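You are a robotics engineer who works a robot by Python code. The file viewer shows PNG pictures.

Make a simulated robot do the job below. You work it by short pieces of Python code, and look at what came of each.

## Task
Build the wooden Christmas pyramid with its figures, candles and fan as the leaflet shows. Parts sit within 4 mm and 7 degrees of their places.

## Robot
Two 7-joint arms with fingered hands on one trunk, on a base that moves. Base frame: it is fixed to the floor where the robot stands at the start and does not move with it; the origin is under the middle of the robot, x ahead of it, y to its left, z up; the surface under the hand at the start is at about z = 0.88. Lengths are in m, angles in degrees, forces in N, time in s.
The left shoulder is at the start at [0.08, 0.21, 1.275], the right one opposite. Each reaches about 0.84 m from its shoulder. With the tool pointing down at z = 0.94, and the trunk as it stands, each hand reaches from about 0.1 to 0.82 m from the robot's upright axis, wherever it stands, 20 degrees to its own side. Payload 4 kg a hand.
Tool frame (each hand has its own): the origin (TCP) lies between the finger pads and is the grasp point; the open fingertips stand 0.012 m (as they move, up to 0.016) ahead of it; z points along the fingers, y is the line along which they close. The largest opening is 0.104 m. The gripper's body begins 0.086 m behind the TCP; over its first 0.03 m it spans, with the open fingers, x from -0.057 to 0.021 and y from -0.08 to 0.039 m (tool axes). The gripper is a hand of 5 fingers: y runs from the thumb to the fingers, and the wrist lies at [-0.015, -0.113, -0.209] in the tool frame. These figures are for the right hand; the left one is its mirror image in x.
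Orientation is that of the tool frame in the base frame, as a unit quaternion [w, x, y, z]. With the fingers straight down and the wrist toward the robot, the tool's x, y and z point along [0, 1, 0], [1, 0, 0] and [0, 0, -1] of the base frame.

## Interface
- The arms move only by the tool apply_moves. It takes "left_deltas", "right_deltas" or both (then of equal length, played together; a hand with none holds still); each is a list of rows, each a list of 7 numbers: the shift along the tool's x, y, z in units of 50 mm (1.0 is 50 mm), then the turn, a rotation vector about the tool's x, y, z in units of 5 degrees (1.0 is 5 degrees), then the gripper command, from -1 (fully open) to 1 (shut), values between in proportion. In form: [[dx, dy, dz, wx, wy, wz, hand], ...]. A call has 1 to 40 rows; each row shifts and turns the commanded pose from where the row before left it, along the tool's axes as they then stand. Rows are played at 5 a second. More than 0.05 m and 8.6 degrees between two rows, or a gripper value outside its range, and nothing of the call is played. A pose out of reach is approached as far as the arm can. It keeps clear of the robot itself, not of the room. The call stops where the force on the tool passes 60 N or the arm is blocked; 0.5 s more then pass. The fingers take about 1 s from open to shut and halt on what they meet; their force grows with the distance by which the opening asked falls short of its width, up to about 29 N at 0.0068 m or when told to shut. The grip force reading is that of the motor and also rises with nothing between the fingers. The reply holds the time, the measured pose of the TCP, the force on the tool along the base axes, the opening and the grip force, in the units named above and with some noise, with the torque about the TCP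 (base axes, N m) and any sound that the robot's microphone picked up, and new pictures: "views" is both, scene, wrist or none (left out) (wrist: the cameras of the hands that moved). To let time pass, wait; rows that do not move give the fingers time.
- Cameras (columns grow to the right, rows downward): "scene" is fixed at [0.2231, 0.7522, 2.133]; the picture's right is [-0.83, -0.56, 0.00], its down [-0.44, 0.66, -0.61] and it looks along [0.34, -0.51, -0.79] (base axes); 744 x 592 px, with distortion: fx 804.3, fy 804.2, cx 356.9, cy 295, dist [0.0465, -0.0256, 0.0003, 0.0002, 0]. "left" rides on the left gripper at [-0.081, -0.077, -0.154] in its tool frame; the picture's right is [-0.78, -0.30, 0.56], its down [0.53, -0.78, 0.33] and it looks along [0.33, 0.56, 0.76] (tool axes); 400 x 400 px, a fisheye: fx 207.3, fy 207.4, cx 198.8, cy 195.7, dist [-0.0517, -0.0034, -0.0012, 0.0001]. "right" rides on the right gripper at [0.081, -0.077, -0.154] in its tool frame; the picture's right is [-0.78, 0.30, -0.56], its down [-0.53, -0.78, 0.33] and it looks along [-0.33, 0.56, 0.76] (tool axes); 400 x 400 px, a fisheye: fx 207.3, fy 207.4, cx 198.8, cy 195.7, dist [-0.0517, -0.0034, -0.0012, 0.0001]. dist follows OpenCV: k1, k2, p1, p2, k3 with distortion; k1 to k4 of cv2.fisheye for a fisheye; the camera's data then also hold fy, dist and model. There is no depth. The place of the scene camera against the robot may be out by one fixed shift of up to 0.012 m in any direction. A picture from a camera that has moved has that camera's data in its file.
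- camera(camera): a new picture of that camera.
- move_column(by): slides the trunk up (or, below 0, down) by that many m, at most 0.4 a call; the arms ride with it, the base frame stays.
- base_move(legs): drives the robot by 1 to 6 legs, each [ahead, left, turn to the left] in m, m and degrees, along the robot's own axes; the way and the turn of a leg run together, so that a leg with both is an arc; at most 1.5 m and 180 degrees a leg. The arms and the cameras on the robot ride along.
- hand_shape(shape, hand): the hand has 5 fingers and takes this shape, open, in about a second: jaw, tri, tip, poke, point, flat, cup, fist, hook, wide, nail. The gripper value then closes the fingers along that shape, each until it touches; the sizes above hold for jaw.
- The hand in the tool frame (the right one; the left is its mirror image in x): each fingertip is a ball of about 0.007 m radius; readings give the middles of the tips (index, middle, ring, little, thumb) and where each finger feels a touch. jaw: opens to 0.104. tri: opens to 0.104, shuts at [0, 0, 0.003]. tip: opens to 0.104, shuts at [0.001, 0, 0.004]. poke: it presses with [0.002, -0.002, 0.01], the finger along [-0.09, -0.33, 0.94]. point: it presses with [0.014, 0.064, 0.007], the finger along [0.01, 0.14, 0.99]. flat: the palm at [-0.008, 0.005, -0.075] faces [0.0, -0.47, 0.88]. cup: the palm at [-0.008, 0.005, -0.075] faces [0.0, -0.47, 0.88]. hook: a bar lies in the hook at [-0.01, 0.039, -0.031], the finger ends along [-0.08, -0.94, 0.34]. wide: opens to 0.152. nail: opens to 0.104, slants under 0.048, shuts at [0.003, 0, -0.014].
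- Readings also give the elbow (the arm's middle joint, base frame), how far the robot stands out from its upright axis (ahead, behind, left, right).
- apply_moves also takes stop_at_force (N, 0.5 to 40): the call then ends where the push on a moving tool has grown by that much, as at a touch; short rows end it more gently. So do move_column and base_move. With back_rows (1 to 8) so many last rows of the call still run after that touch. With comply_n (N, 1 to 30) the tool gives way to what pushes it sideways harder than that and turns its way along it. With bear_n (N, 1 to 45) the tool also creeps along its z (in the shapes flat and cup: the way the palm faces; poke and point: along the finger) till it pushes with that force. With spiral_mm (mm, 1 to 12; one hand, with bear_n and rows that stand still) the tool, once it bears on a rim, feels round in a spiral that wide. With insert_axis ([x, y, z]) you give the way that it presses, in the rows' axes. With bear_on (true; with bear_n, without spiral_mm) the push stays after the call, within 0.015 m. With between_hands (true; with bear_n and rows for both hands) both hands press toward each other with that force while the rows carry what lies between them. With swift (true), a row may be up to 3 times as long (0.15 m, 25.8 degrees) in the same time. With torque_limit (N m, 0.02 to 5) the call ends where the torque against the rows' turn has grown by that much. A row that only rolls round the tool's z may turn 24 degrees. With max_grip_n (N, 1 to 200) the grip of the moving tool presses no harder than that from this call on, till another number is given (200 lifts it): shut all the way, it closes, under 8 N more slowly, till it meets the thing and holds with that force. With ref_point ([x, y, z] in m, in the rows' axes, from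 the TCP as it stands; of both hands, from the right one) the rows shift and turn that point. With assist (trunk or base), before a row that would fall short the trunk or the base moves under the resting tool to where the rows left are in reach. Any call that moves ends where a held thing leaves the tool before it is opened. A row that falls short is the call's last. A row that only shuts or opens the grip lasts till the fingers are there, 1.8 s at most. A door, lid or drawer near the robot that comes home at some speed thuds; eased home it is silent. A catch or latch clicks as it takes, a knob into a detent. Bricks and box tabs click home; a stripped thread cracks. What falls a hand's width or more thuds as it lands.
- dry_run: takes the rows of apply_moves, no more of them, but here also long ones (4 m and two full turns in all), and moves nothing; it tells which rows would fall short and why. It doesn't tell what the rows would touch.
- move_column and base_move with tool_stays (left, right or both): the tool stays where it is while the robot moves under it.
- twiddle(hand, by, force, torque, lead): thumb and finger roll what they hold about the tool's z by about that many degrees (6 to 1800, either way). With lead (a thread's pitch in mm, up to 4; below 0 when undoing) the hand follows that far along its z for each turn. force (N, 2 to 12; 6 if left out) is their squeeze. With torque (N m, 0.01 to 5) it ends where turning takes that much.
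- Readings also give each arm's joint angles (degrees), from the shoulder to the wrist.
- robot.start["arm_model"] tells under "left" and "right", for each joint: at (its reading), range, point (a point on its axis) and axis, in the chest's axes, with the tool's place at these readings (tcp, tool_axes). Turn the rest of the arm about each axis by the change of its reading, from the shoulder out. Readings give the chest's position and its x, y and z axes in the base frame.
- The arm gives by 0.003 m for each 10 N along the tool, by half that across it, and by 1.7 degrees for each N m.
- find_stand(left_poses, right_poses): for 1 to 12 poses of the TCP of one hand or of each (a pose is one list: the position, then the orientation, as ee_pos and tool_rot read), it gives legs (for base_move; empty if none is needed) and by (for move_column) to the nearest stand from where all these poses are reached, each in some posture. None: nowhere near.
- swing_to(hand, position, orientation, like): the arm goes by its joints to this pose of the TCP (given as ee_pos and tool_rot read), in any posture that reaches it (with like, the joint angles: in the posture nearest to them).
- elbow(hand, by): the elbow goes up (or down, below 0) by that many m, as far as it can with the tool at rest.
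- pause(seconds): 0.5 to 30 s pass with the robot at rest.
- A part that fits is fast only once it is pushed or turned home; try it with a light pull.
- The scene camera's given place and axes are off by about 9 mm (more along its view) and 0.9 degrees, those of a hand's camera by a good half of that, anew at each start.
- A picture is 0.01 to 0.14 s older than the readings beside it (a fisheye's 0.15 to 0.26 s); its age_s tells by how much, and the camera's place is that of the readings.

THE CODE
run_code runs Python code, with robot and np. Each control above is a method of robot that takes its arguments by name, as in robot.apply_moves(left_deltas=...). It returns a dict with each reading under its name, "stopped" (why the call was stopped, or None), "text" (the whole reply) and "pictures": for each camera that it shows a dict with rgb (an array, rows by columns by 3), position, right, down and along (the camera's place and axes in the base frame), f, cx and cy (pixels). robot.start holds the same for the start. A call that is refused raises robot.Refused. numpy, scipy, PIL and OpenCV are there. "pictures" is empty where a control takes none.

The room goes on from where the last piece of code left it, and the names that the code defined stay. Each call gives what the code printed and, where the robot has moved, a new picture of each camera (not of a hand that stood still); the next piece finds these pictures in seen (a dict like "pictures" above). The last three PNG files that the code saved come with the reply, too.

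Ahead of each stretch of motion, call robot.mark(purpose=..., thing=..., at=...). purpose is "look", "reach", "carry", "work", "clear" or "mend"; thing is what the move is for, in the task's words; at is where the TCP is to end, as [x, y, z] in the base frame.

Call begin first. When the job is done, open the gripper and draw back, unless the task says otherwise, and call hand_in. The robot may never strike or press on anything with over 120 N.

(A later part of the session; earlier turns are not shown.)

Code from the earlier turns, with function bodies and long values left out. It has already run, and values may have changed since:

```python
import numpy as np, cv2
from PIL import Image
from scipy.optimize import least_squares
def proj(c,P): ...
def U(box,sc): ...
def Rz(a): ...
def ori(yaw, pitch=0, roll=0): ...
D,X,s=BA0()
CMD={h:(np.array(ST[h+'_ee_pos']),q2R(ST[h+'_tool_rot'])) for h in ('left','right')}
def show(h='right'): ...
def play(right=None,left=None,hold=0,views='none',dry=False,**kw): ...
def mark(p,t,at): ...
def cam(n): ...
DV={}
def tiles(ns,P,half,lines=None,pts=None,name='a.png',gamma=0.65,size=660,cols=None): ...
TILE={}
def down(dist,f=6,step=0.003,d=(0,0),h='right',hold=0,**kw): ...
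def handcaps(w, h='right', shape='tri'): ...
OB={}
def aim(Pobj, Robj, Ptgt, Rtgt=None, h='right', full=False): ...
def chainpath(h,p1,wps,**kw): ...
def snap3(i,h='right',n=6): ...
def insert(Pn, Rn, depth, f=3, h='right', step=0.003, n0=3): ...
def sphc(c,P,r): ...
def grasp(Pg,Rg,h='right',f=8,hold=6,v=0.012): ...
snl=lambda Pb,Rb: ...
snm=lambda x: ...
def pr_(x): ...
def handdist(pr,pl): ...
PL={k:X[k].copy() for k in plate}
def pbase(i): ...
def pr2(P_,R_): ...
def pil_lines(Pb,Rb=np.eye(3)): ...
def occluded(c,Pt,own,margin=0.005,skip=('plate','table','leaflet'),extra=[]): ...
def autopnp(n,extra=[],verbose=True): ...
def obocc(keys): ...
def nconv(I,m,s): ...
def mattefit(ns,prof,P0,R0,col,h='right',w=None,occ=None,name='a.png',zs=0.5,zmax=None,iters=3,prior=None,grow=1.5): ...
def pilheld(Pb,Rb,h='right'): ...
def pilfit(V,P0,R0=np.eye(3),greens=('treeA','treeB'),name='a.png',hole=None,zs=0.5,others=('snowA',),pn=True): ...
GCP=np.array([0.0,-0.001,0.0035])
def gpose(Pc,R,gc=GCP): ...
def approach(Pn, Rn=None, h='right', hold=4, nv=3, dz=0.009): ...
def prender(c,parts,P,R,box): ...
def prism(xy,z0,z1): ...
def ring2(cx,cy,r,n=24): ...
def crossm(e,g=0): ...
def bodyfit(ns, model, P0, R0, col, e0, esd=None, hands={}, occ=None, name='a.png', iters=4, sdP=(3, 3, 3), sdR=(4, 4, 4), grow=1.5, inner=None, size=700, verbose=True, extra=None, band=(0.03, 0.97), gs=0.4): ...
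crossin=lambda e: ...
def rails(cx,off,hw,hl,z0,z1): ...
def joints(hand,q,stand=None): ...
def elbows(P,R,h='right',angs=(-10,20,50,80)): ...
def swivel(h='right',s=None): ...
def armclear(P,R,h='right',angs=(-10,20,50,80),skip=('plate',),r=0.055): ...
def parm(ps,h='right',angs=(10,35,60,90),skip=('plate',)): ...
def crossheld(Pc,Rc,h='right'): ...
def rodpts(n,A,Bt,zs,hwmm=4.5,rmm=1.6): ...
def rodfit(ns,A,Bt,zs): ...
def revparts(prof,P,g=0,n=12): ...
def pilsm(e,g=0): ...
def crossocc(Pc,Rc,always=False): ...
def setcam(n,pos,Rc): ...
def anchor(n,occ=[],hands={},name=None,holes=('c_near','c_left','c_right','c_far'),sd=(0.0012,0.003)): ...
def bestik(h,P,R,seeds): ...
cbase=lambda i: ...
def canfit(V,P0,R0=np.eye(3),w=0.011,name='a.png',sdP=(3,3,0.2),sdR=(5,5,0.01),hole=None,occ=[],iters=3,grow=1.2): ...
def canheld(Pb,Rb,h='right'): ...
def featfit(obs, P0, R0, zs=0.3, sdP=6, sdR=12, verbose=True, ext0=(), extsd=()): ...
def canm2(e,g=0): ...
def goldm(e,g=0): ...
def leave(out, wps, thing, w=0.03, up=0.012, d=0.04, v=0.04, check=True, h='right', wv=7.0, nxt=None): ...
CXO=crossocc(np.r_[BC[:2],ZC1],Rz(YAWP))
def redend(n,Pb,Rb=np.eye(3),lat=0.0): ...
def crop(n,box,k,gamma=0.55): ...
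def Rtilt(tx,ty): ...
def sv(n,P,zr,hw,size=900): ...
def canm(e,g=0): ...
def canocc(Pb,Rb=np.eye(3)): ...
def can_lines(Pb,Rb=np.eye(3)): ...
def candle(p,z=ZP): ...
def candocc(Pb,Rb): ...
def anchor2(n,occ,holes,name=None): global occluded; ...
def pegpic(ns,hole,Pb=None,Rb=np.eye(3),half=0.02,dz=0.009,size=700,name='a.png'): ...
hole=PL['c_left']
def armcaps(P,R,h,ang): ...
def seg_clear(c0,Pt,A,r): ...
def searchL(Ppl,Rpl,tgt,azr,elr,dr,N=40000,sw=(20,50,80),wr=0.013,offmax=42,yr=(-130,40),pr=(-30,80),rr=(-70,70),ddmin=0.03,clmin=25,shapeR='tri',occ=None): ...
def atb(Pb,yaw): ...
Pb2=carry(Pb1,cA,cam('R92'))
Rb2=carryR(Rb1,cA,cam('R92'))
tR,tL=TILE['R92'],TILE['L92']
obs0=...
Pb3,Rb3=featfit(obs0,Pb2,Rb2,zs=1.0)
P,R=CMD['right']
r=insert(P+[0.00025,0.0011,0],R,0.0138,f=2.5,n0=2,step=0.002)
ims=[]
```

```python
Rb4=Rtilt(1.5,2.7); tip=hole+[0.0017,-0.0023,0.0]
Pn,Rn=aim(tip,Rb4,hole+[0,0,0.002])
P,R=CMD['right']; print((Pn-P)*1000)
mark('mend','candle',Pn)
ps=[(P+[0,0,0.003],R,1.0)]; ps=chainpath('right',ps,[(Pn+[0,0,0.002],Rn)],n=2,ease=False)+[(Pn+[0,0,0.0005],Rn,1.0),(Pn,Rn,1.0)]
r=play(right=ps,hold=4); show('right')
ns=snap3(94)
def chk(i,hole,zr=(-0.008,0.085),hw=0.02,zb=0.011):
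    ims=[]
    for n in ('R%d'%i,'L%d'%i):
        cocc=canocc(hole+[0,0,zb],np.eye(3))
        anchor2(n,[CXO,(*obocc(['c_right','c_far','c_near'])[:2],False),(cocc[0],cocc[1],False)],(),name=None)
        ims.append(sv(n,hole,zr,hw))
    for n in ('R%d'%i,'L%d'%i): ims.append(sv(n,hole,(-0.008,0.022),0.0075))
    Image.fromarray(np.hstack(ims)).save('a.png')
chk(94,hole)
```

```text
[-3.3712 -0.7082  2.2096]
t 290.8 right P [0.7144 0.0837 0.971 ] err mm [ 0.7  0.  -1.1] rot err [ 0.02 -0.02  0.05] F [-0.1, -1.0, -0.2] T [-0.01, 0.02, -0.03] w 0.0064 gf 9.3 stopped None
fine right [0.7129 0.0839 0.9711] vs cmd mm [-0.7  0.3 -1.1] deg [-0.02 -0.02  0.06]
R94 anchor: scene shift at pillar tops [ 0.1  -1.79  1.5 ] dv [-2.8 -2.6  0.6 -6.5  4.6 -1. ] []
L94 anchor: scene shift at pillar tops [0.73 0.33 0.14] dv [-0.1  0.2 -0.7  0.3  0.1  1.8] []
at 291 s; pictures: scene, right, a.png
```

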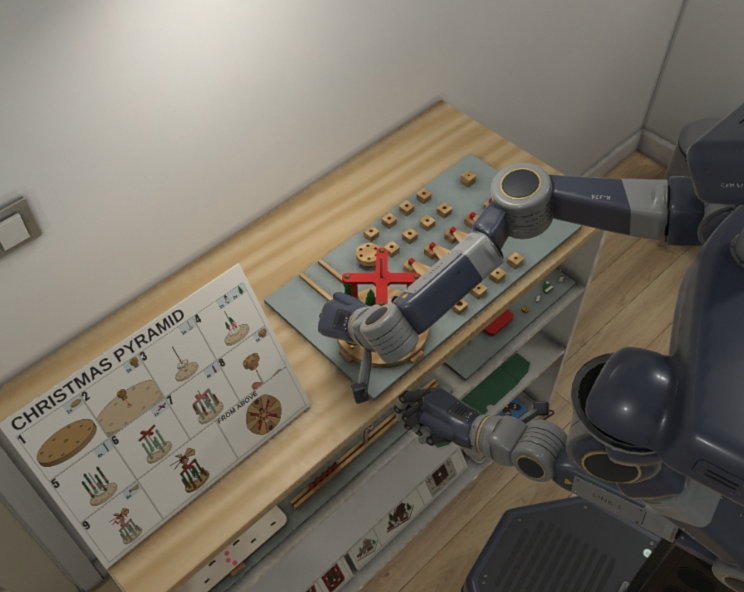

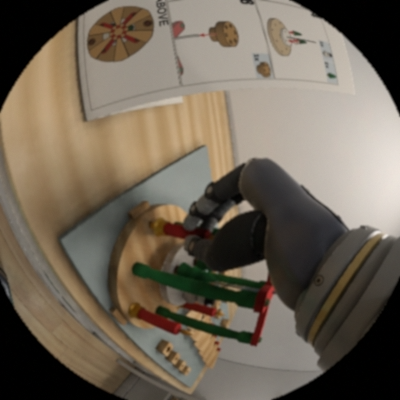

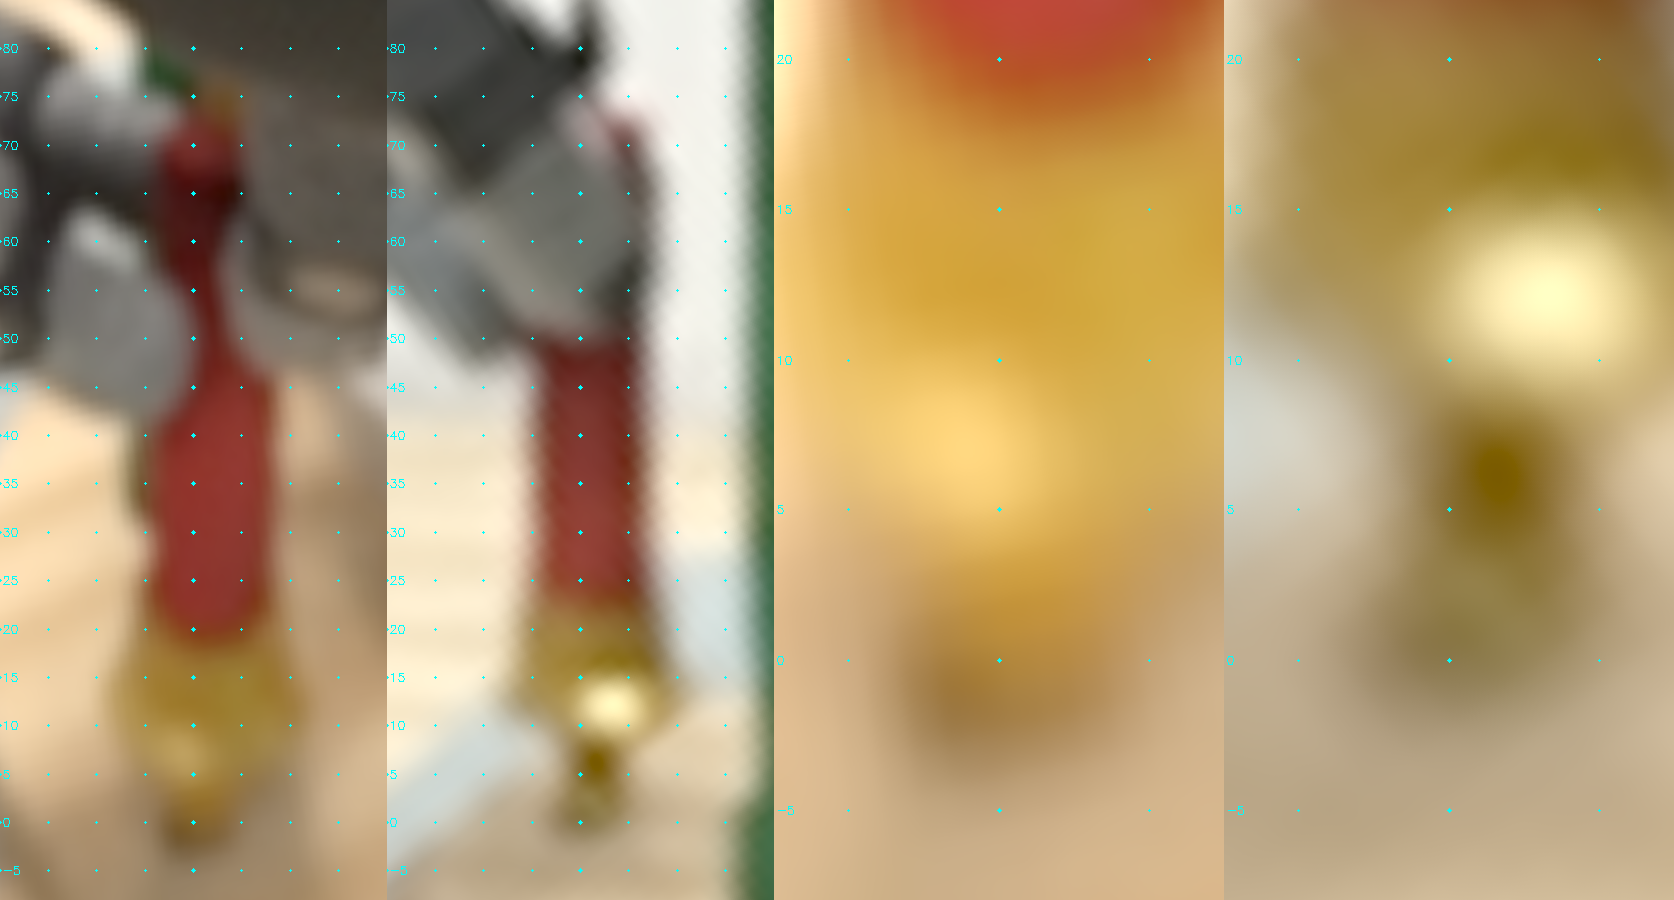

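```python
P,R=CMD['right']; d=np.array([0.0005,0.0015,0.0])
mark('mend','candle',P+d+[0,0,0.001])
ps=[(P+[0,0,0.002]+d*0.3,R,1.0),(P+[0,0,0.0025]+d,R,1.0),(P+[0,0,0.0015]+d,R,1.0)]
r=play(right=ps,hold=4); show('right')
ns=snap3(95); chk(95,hole)
```

```text
t 292.3 right P [0.7119 0.0862 0.9723] err mm [-1.5  0.8 -0.3] rot err [ 0.03  0.01 -0.01] F [0.5, -0.1, 0.6] T [-0.01, -0.02, -0.01] w 0.0064 gf 9.8 stopped None
fine right [0.712  0.0859 0.9729] vs cmd mm [-1.4  0.5  0.4] deg [-0.01 -0.03 -0.04]
R95 anchor: scene shift at pillar tops [-0.77 -1.07  1.84] dv [-1.9 -2.4  1.4 -4.9  1.8  0.6] []
L95 anchor: scene shift at pillar tops [0.67 0.35 0.13] dv [ 0.1  0.2 -0.6  0.4 -0.3  1.5] []
at 292 s; pictures: scene, a.png
```

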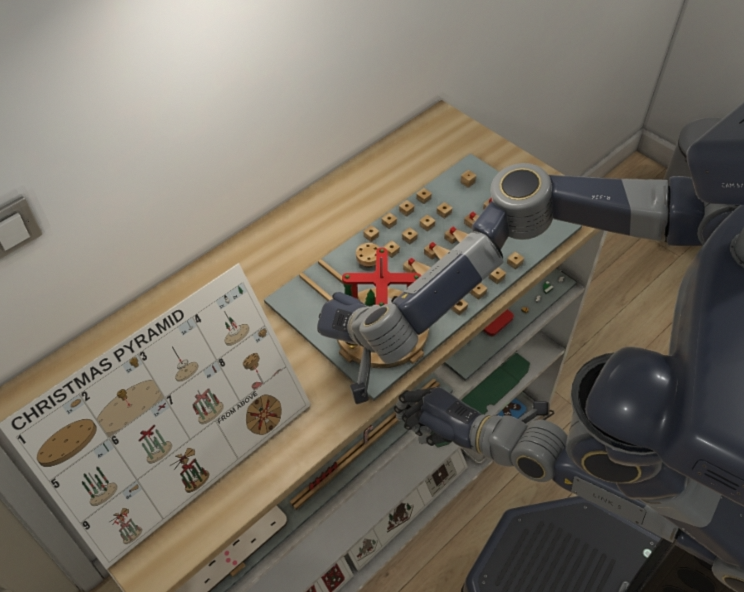

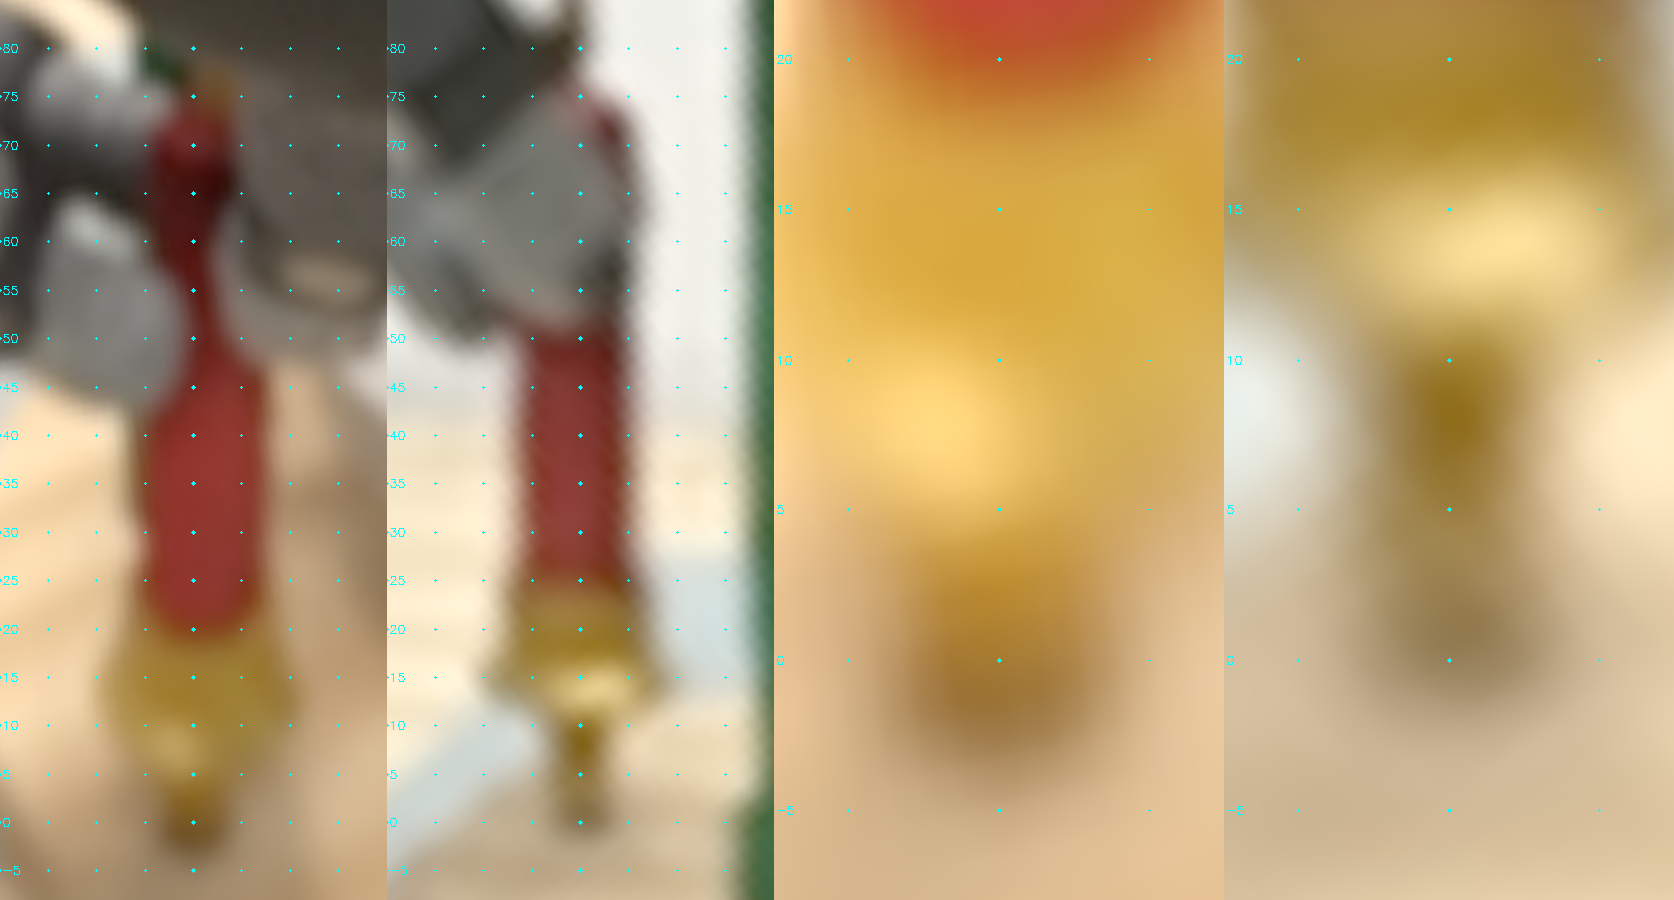

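```python
P,R=CMD['right']
mark('carry','candle',P+[0.0003,0,-0.012])
r=insert(P+[0.0003,0,0],R,0.0122,f=2.5,n0=1,step=0.002)
ns=snap3(96); chk(96,hole,zb=0.0)
```

```text
t 294.5 right P [0.7143 0.0858 0.9615] err mm [ 2.  -0.1  0.8] rot err [0.04 0.04 0.03] F [-0.1, 0.4, 0.8] T [0.0, -0.02, -0.02] w 0.0067 gf 9.6 stopped None
below aim mm 11.4 [[0.008, 0.0074, 0.0034], [-0.0089, 0.0106, 0.0032], [-0.0255, -0.0046, -0.0662], [-0.0367, -0.0043, -0.0711], [-0.0012, -0.0099, 0.0034]] [[0.0039, 0.0046, 0.0069], [-0.008, 0.0068, 0.0024], None, None, [-0.0017, -0.0043, 0.0031]]
fine right [0.7139 0.0864 0.9618] vs cmd mm [1.6 0.5 1.1] deg [-0.03 -0.03  0.04]
R96 anchor: scene shift at pillar tops [ 0.68 -2.54  0.15] dv [-2.2 -2.  -1.1 -3.3  4.3 -3. ] []
L96 anchor: scene shift at pillar tops [0.83 0.35 0.12] dv [ 0.1  0.2 -0.8  0.3 -0.3  1.3] []
at 295 s; pictures: scene, right, a.png
```

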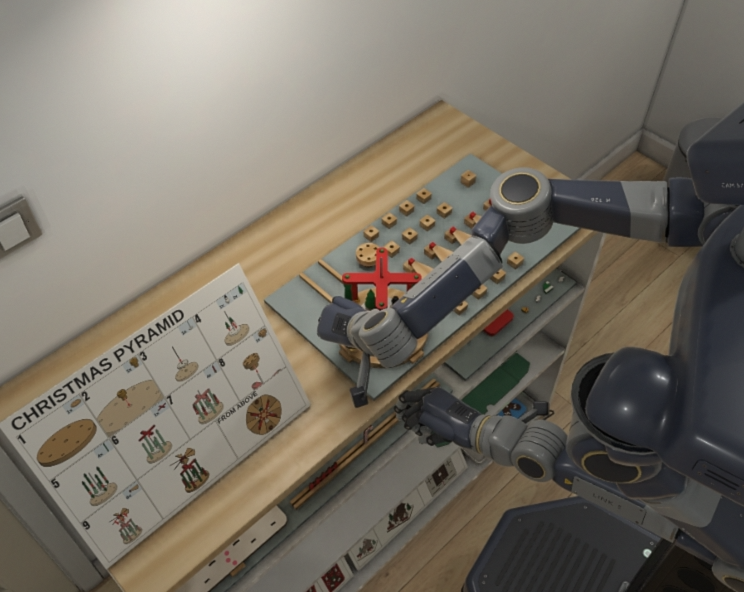

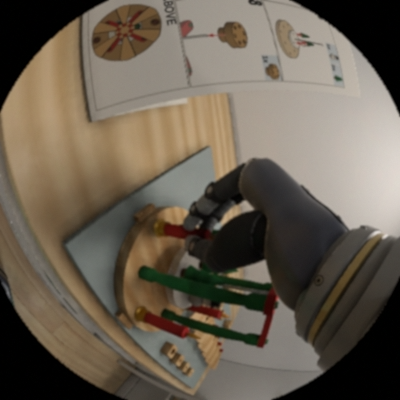

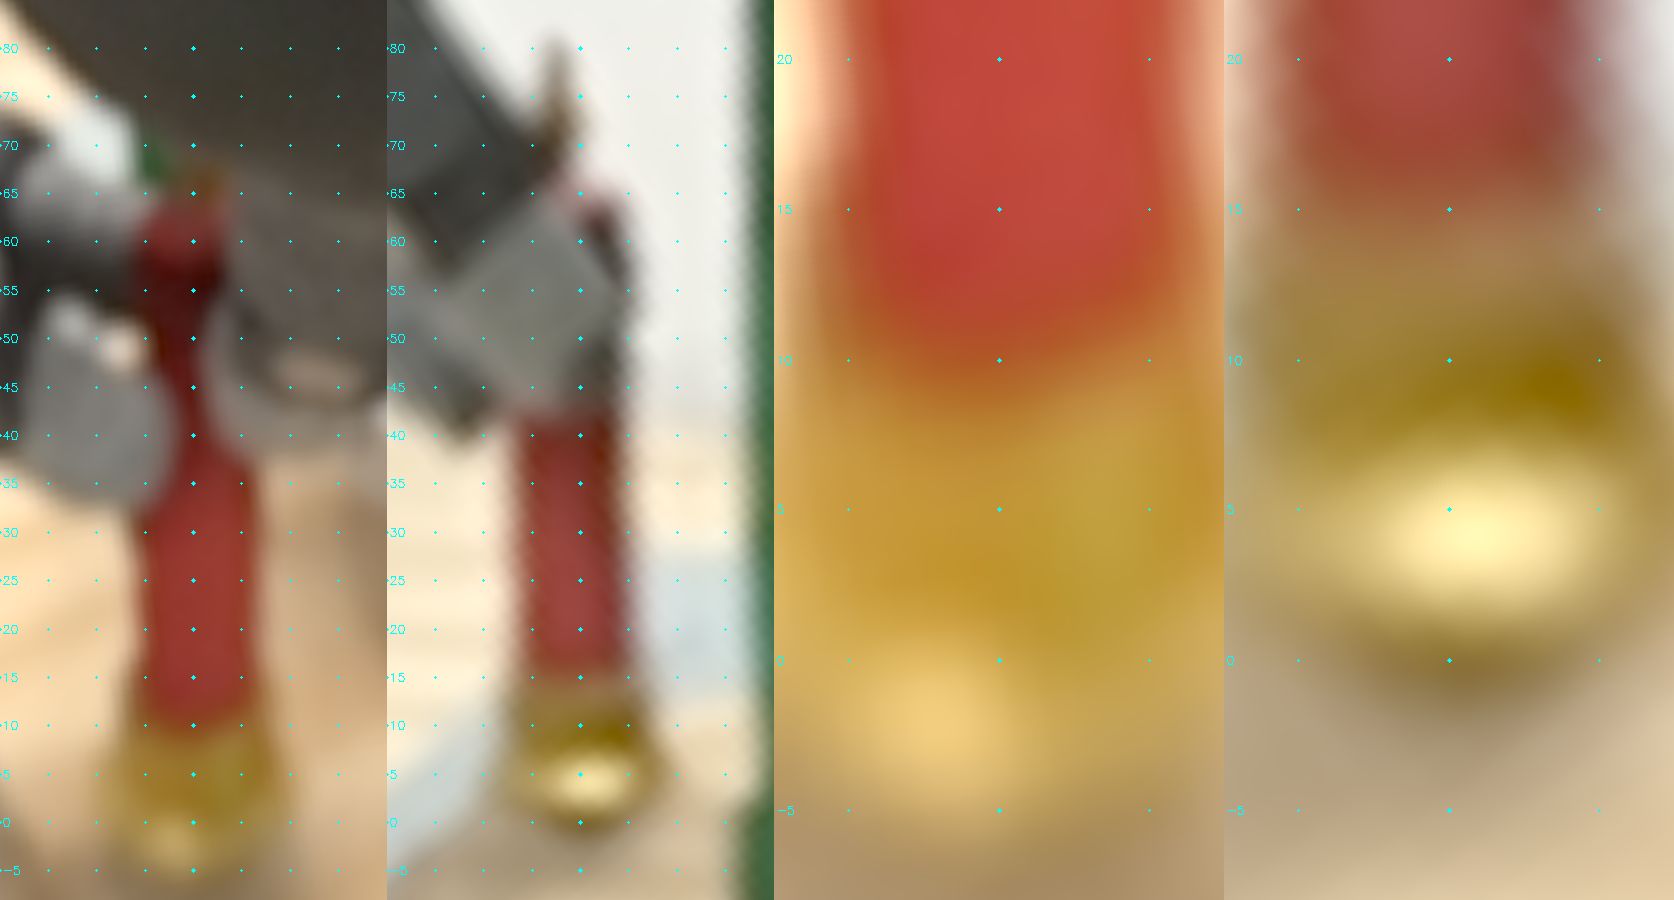

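```python
mark('carry','candle',CMD['right'][0]-[0,0,0.002])
r=down(0.0024,f=2.5,step=0.0012,hold=1)
OB['c_left']=candle(PL['c_left'])
HC=np.array([0.814,-0.119,0.920]); print([k for k in X if k.startswith('h')],[X[k] for k in X if k.startswith('h')])
ims=[sv(n,np.r_[HC[:2],0.888],(-0.012,0.05),0.035,size=600) for n in ('R90','R89','R85','R84')]
Image.fromarray(np.vstack([np.hstack(ims[:2]),np.hstack(ims[2:])])).save('a.png')
tiles(['R53','R54','R74'],HC,0.04,name='b.png',size=560)
```

```text
t 295.3 right P [0.714  0.0863 0.9597] err mm [ 0.1 -0.1  0.3] rot err [ 0.03 -0.04 -0.07] F [-0.7, -0.1, 0.9] T [-0.04, -0.01, 0.0] w 0.0064 gf 10.4 stopped None
went down mm 2.1 {}
['hub', 'h0', 'h1', 'h2', 'h3', 'h4', 'h5'] [array([ 0.8113, -0.1149,  0.9228]), array([ 0.8242, -0.1323,  0.9201]), array([ 0.8081, -0.1346,  0.9202]), array([ 0.7969, -0.1206,  0.9201]), array([ 0.8039, -0.105 ,  0.9201]), array([ 0.8217, -0.1037,  0.9202]), array([ 0.8307, -0.1164,  0.9201])]
at 295 s; pictures: scene, a.png, b.png
```

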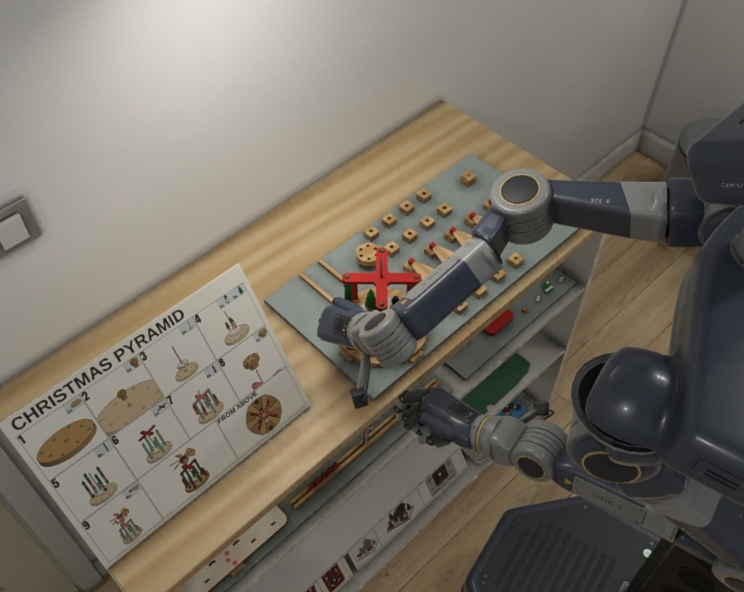

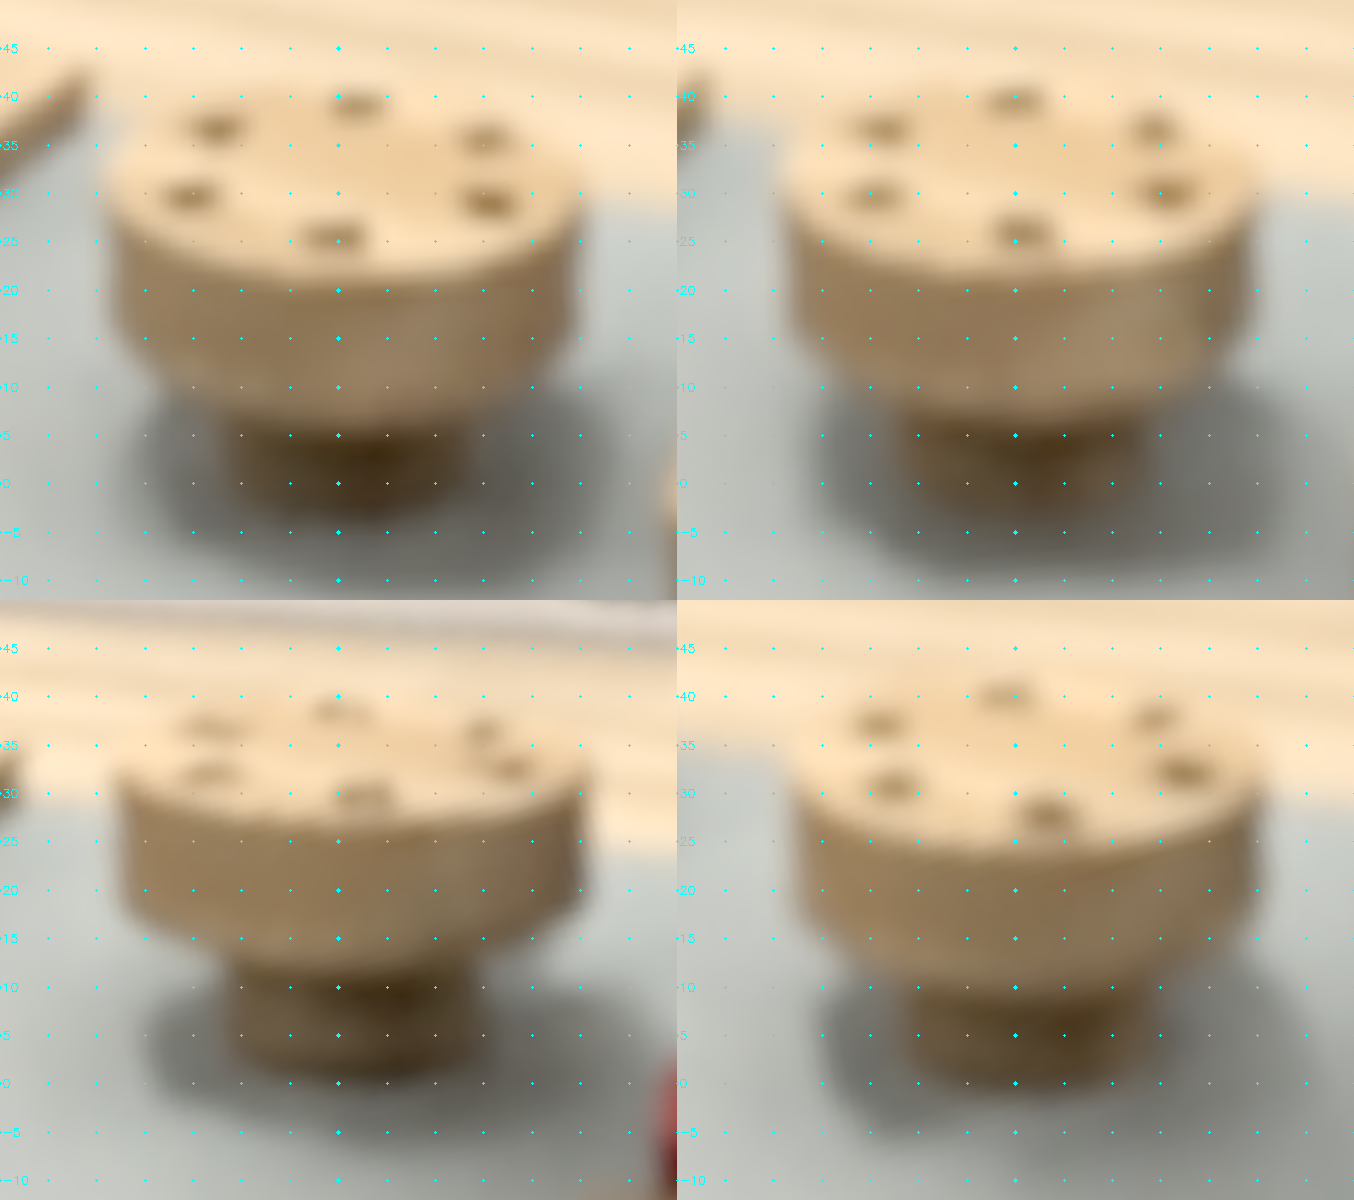

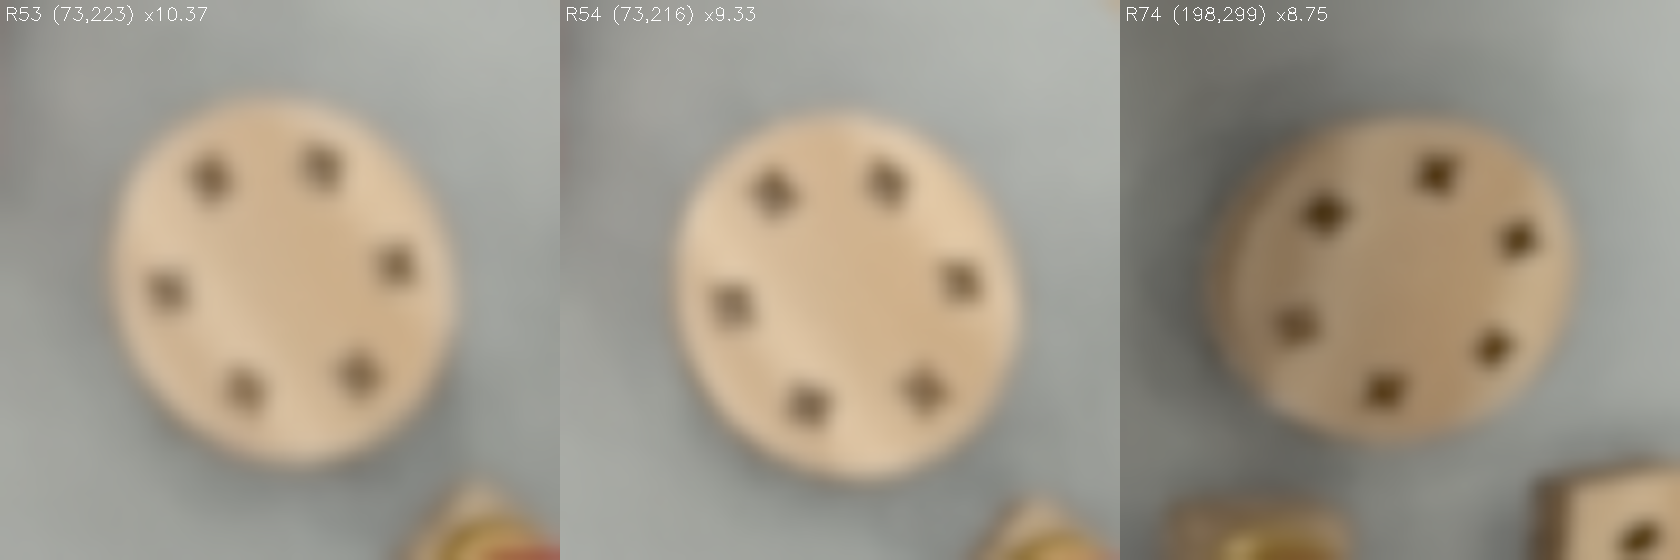

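```python
print([ (k,X[k].round(4)) for k in X if k.startswith('bl')])
c2=X['bl2']+0.04*np.array([np.cos(np.radians(167)),np.sin(np.radians(167)),0])-[0,0,0.005]
tiles(['R90','R89'],c2,0.062,name='a.png',size=850,gamma=0.7)
tiles(['R84','R85'],c2,0.062,name='b.png',size=850,gamma=0.7)
tiles(['R68','R73'],c2,0.062,name='c.png',size=850,gamma=0.7)
```

```text
[('bl1', array([ 0.7318, -0.149 ,  0.9181])), ('bl2', array([ 0.7187, -0.2072,  0.9182])), ('bl3', array([ 0.7058, -0.2654,  0.9182])), ('bl4', array([ 0.6924, -0.3239,  0.9181])), ('bl5', array([ 0.6789, -0.3823,  0.9181]))]
at 295 s; pictures: a.png, b.png, c.png
```

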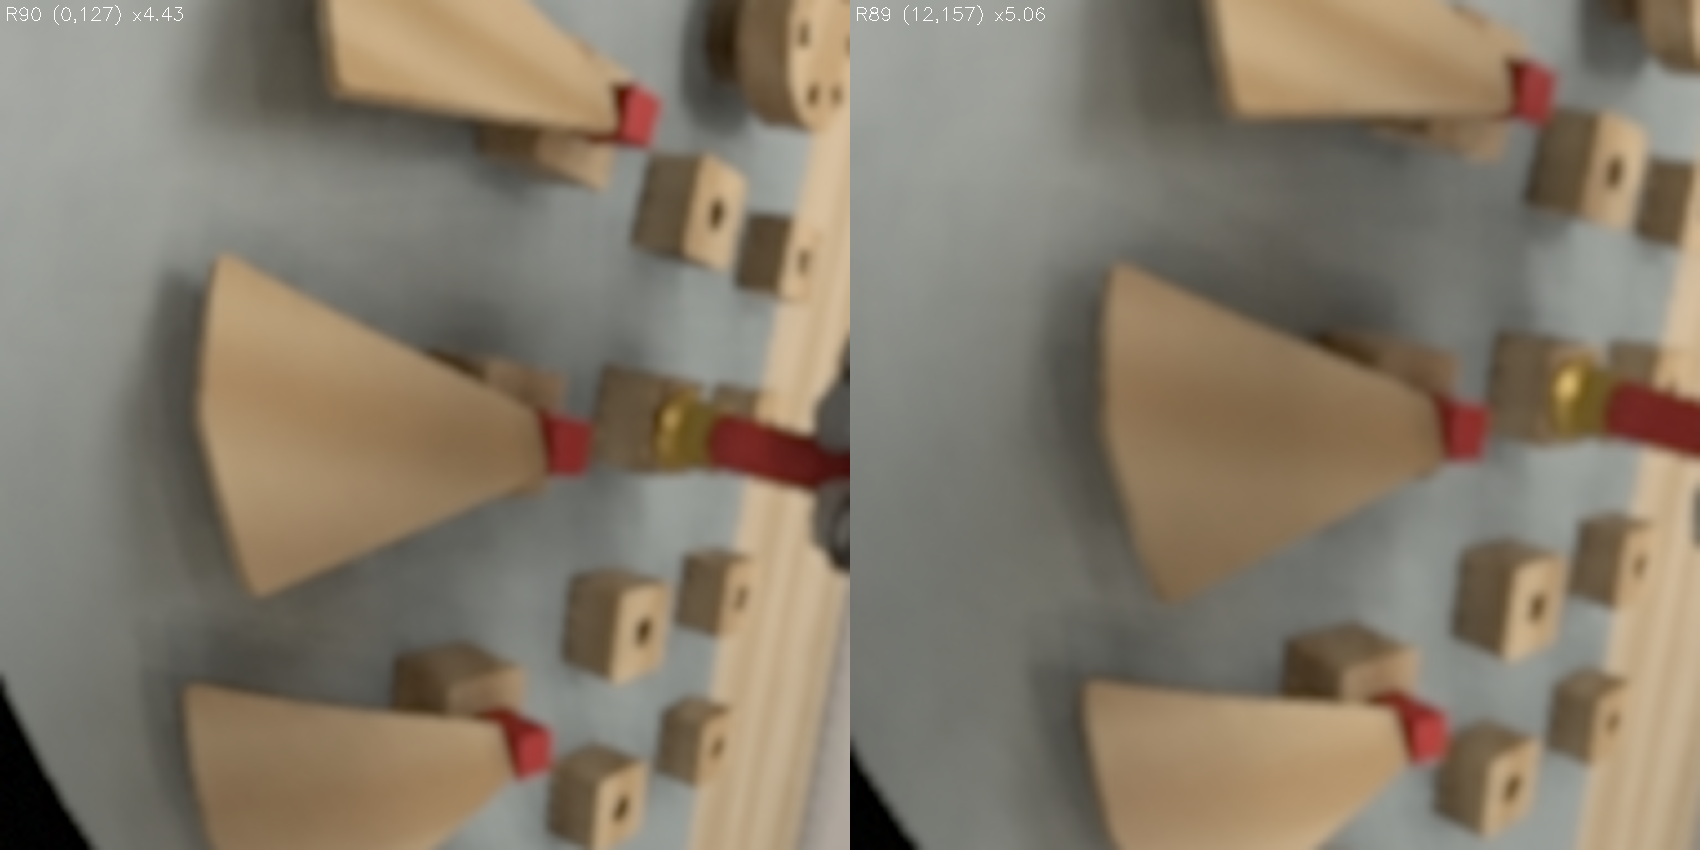

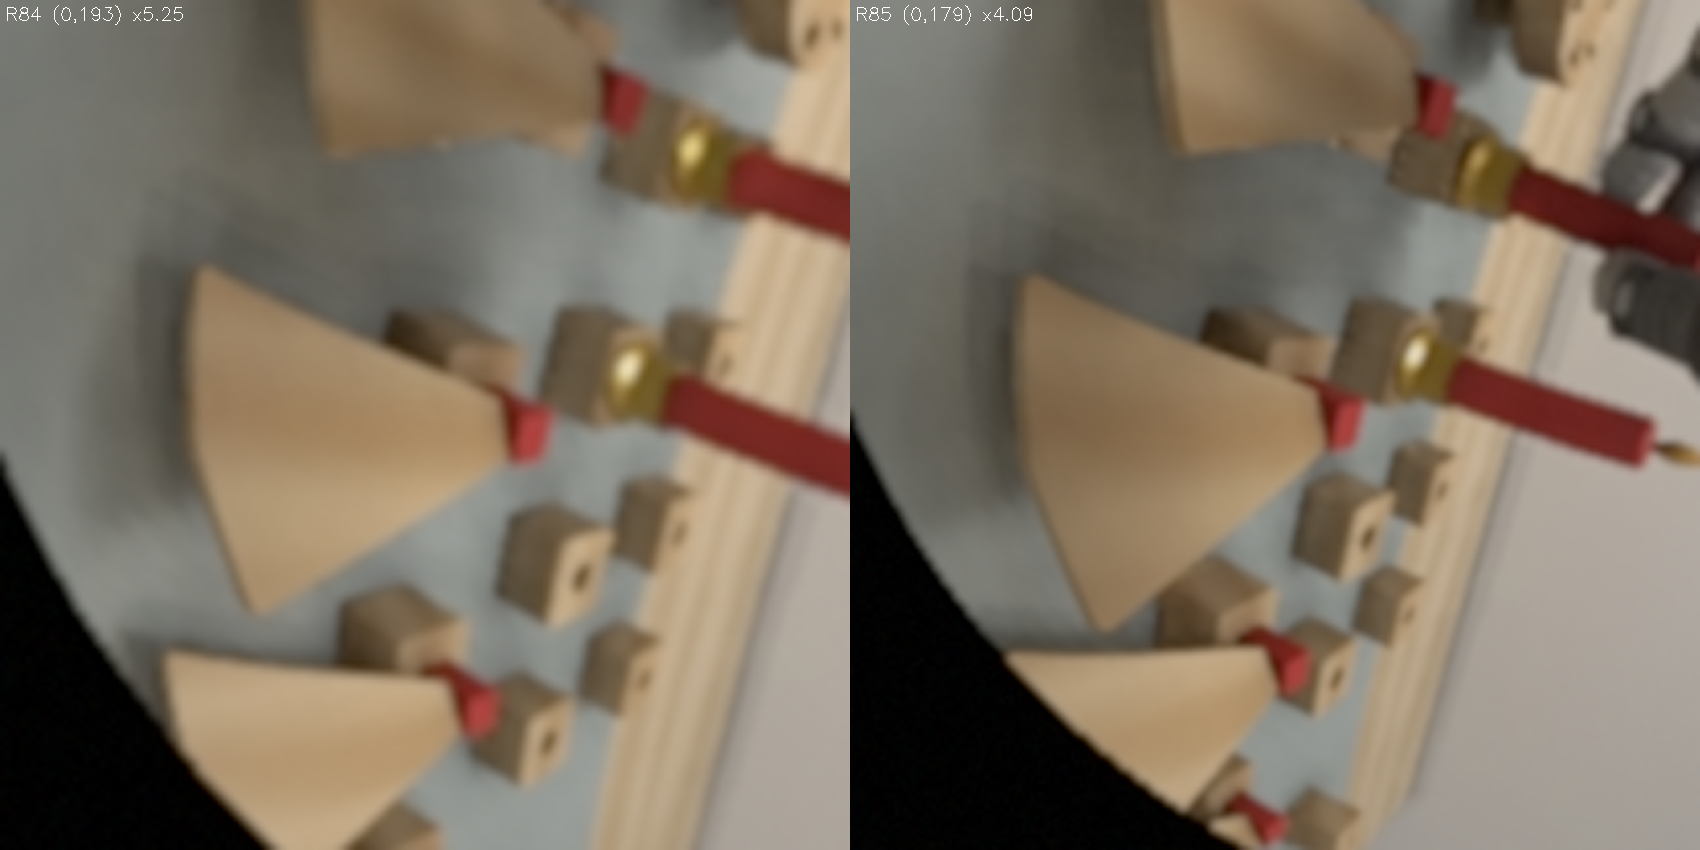

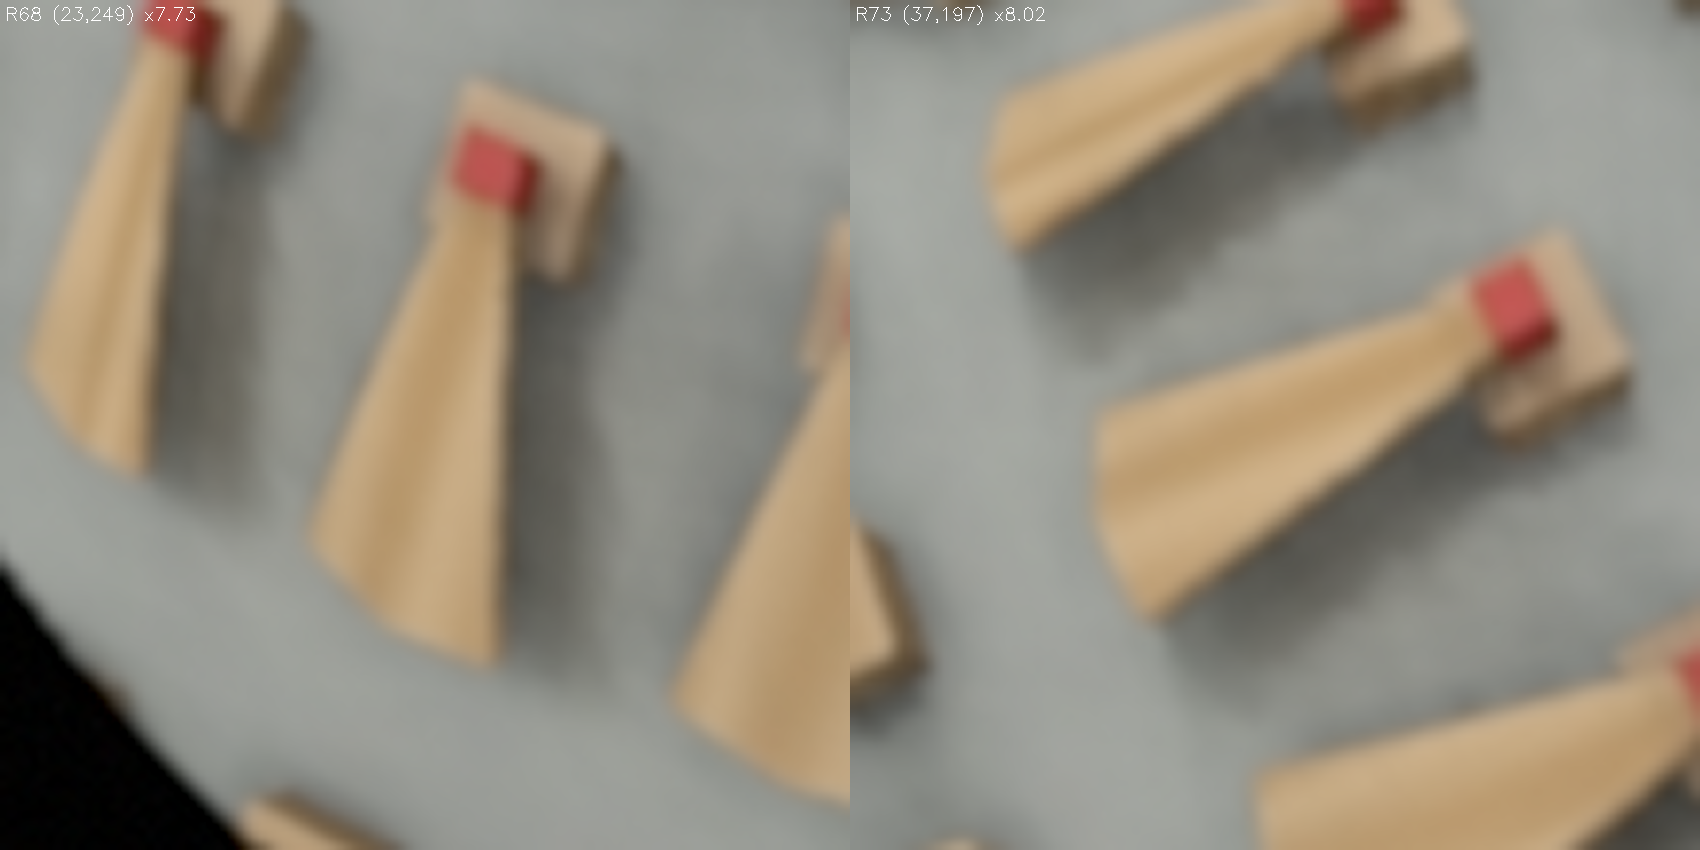

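```python
TT={'R90':U((0,127),850/192),'R89':U((12,157),850/168),'R84':U((0,193),850/162),'R85':U((0,179),850/208),'R68':U((23,249),850/110),'R73':U((37,197),850/106)}
F={'A':[(221,252),(266,260),(204,262),(180,272),(307,535),(247,418)],'M':[(199,422),(252,435),(191,440),(172,462),(385,628),(250,535)],'B':[(260,600),(322,607),(260,617),(255,635),(503,675),(305,630)],'C':[(573,447),(620,432),(535,435),(497,422),(490,165),(660,297)]}
nsb=list(TT)
def f(x):
    r=[]
    for j,k in enumerate(F):
        for i,n in enumerate(nsb):
            r+=list((proj(cam(n),x[3*j:3*j+3]+x[12+3*i:15+3*i])[0]-TT[n](*F[k][i]))/0.5)
    return np.r_[r,x[12:]/0.0015]
x0=np.r_[c2+[-0.03,0.02,0],c2+[-0.04,0,0],c2+[-0.04,-0.02,0.01],X['bl2'],np.zeros(18)]
s=least_squares(f,x0); Pts=s.x[:12].reshape(4,3); print(Pts.round(4),s.fun[:48].round(1),(s.x[12:].reshape(6,3)*1000).round(1))
d=(Pts[:3]-Pts[3]); az=np.degrees(np.arctan2(d[1,1],d[1,0])); print(az,(d@Rz(az)*1000).round(1))
e=Pts[2]-Pts[0]; print('pitch',np.degrees(np.arcsin(e[2]/np.linalg.norm(e))),'width',np.linalg.norm(e))
```

```text
[[ 0.6569 -0.1739  0.9047]
 [ 0.6477 -0.1923  0.9134]
 [ 0.6483 -0.2122  0.9242]
 [ 0.7196 -0.2076  0.9208]] [ 0.5  0.2  0.   0.  -0.1 -0.2 -0.2 -0.1 -0.5  1.5  1.  -0.4 -0.5 -1.1  0.3 -0.9  0.2  0.8  0.4  0.4  2.4  0.7 -0.1 -0.5  0.2  1.  -0.1  0.9 -0.2 -0.1 -0.7
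 -0.5 -0.7 -2.2 -1.3 -0.4 -0.2 -0.  -0.2  0.2 -0.1 -0.7  0.6  0.3 -1.1 -0.2  0.7  1.2] [[ 0.1 -0.  -1.3]
 [ 0.3  0.5 -0.7]
 [ 0.9  0.2  0.6]
 [ 0.3 -0.3  0.4]
 [-0.9  0.1  0.9]
 [-0.6 -0.5  0.1]]
167.9864561974968 [[ 68.3 -20.  -16.1]
 [ 73.5  -0.   -7.4]
 [ 68.8  19.3   3.4]]
pitch 26.347370336640083 width 0.04383177428364248
at 295 s; pictures: none, as the robot has not moved
```

```python
BP=27.0; ZPL=0.007; CH=0.014; CW=0.0045
def hw_(x): return 0.00475+(0.022-0.00475)*(x-0.0045)/0.064
def bladepts(step=0.002):
    Q=[]
    for x in np.arange(0.0045,0.0736,step):
        w=hw_(x) if x<0.0685 else 0.022*(0.0735-x)/0.005
        for y in np.linspace(-w,w,max(2,int(2*w/step)+1)): Q.append([x,y*np.cos(np.radians(BP)),ZPL+y*np.sin(np.radians(BP))])
    g=np.mgrid[-CW:CW:5j,-CW:CW:5j,0:CH:8j].reshape(3,-1).T
    return np.vstack([Q,g])
BQ=bladepts()
def Rgrip(pitch=BP,roll=0): return ori(-90,-pitch,roll)   # blade frame: blade along +x
print(Rgrip().round(2))
from scipy.spatial import cKDTree
RH=0.017
nb={k:cKDTree((BQ+[RH,0,0])@Rz(60*k).T-[RH,0,0]) for k in (-1,1,2,-2,3)}
for s_ in (0.022,0.028,0.034,0.040,0.048):
  for pit in (27,18):
    R_=Rgrip(pit); P_=np.array([s_,0,ZPL])-R_@GCP; out=[]
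    for dw in (0,0.009):
        S_,r_,N_=handcaps(2*hw_(s_)+dw); Q=S_@R_.T+P_
        for k in (-1,1):
            d=nb[k].query(Q)[0]-r_-0.001; i=d.argmin(); out.append((k,round(d[i]*1000,1),str(N_[i])))
    print(s_,pit,round(2*hw_(s_),4),out)
```

```text
[[ 1.    0.   -0.  ]
 [ 0.   -0.89  0.45]
 [ 0.   -0.45 -0.89]]
0.022 27 0.0189 [(-1, np.float64(-8.2), 'middle'), (1, np.float64(14.0), 'thumb'), (-1, np.float64(-8.2), 'middle'), (1, np.float64(13.0), 'thumb')]
0.022 18 0.0189 [(-1, np.float64(-7.3), 'middle'), (1, np.float64(12.5), 'thumb'), (-1, np.float64(-7.3), 'middle'), (1, np.float64(10.7), 'thumb')]
0.028 27 0.0222 [(-1, np.float64(-7.4), 'middle'), (1, np.float64(17.6), 'thumb'), (-1, np.float64(-7.4), 'middle'), (1, np.float64(16.5), 'thumb')]
0.028 18 0.0222 [(-1, np.float64(-6.7), 'middle'), (1, np.float64(15.9), 'thumb'), (-1, np.float64(-8.6), 'middle'), (1, np.float64(14.1), 'thumb')]
0.034 27 0.0254 [(-1, np.float64(-8.7), 'middle'), (1, np.float64(21.2), 'thumb'), (-1, np.float64(-8.6), 'middle'), (1, np.float64(20.0), 'thumb')]
0.034 18 0.0254 [(-1, np.float64(-4.8), 'middle'), (1, np.float64(19.4), 'thumb'), (-1, np.float64(-6.5), 'middle'), (1, np.float64(17.5), 'thumb')]
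0.04 27 0.0286 [(-1, np.float64(-8.3), 'middle'), (1, np.float64(24.8), 'thumb'), (-1, np.float64(-8.3), 'middle'), (1, np.float64(23.6), 'thumb')]
0.04 18 0.0286 [(-1, np.float64(-2.3), 'middle'), (1, np.float64(22.9), 'thumb'), (-1, np.float64(-4.1), 'middle'), (1, np.float64(21.0), 'thumb')]
0.048 27 0.0329 [(-1, np.float64(-5.8), 'middle'), (1, np.float64(29.6), 'thumb'), (-1, np.float64(-7.0), 'middle'), (1, np.float64(28.3), 'thumb')]
0.048 18 0.0329 [(-1, np.float64(1.0), 'middle'), (1, np.float64(27.5), 'thumb'), (-1, np.float64(-0.8), 'middle'), (1, np.float64(25.5), 'thumb')]
at 295 s; pictures: none, as the robot has not moved
```

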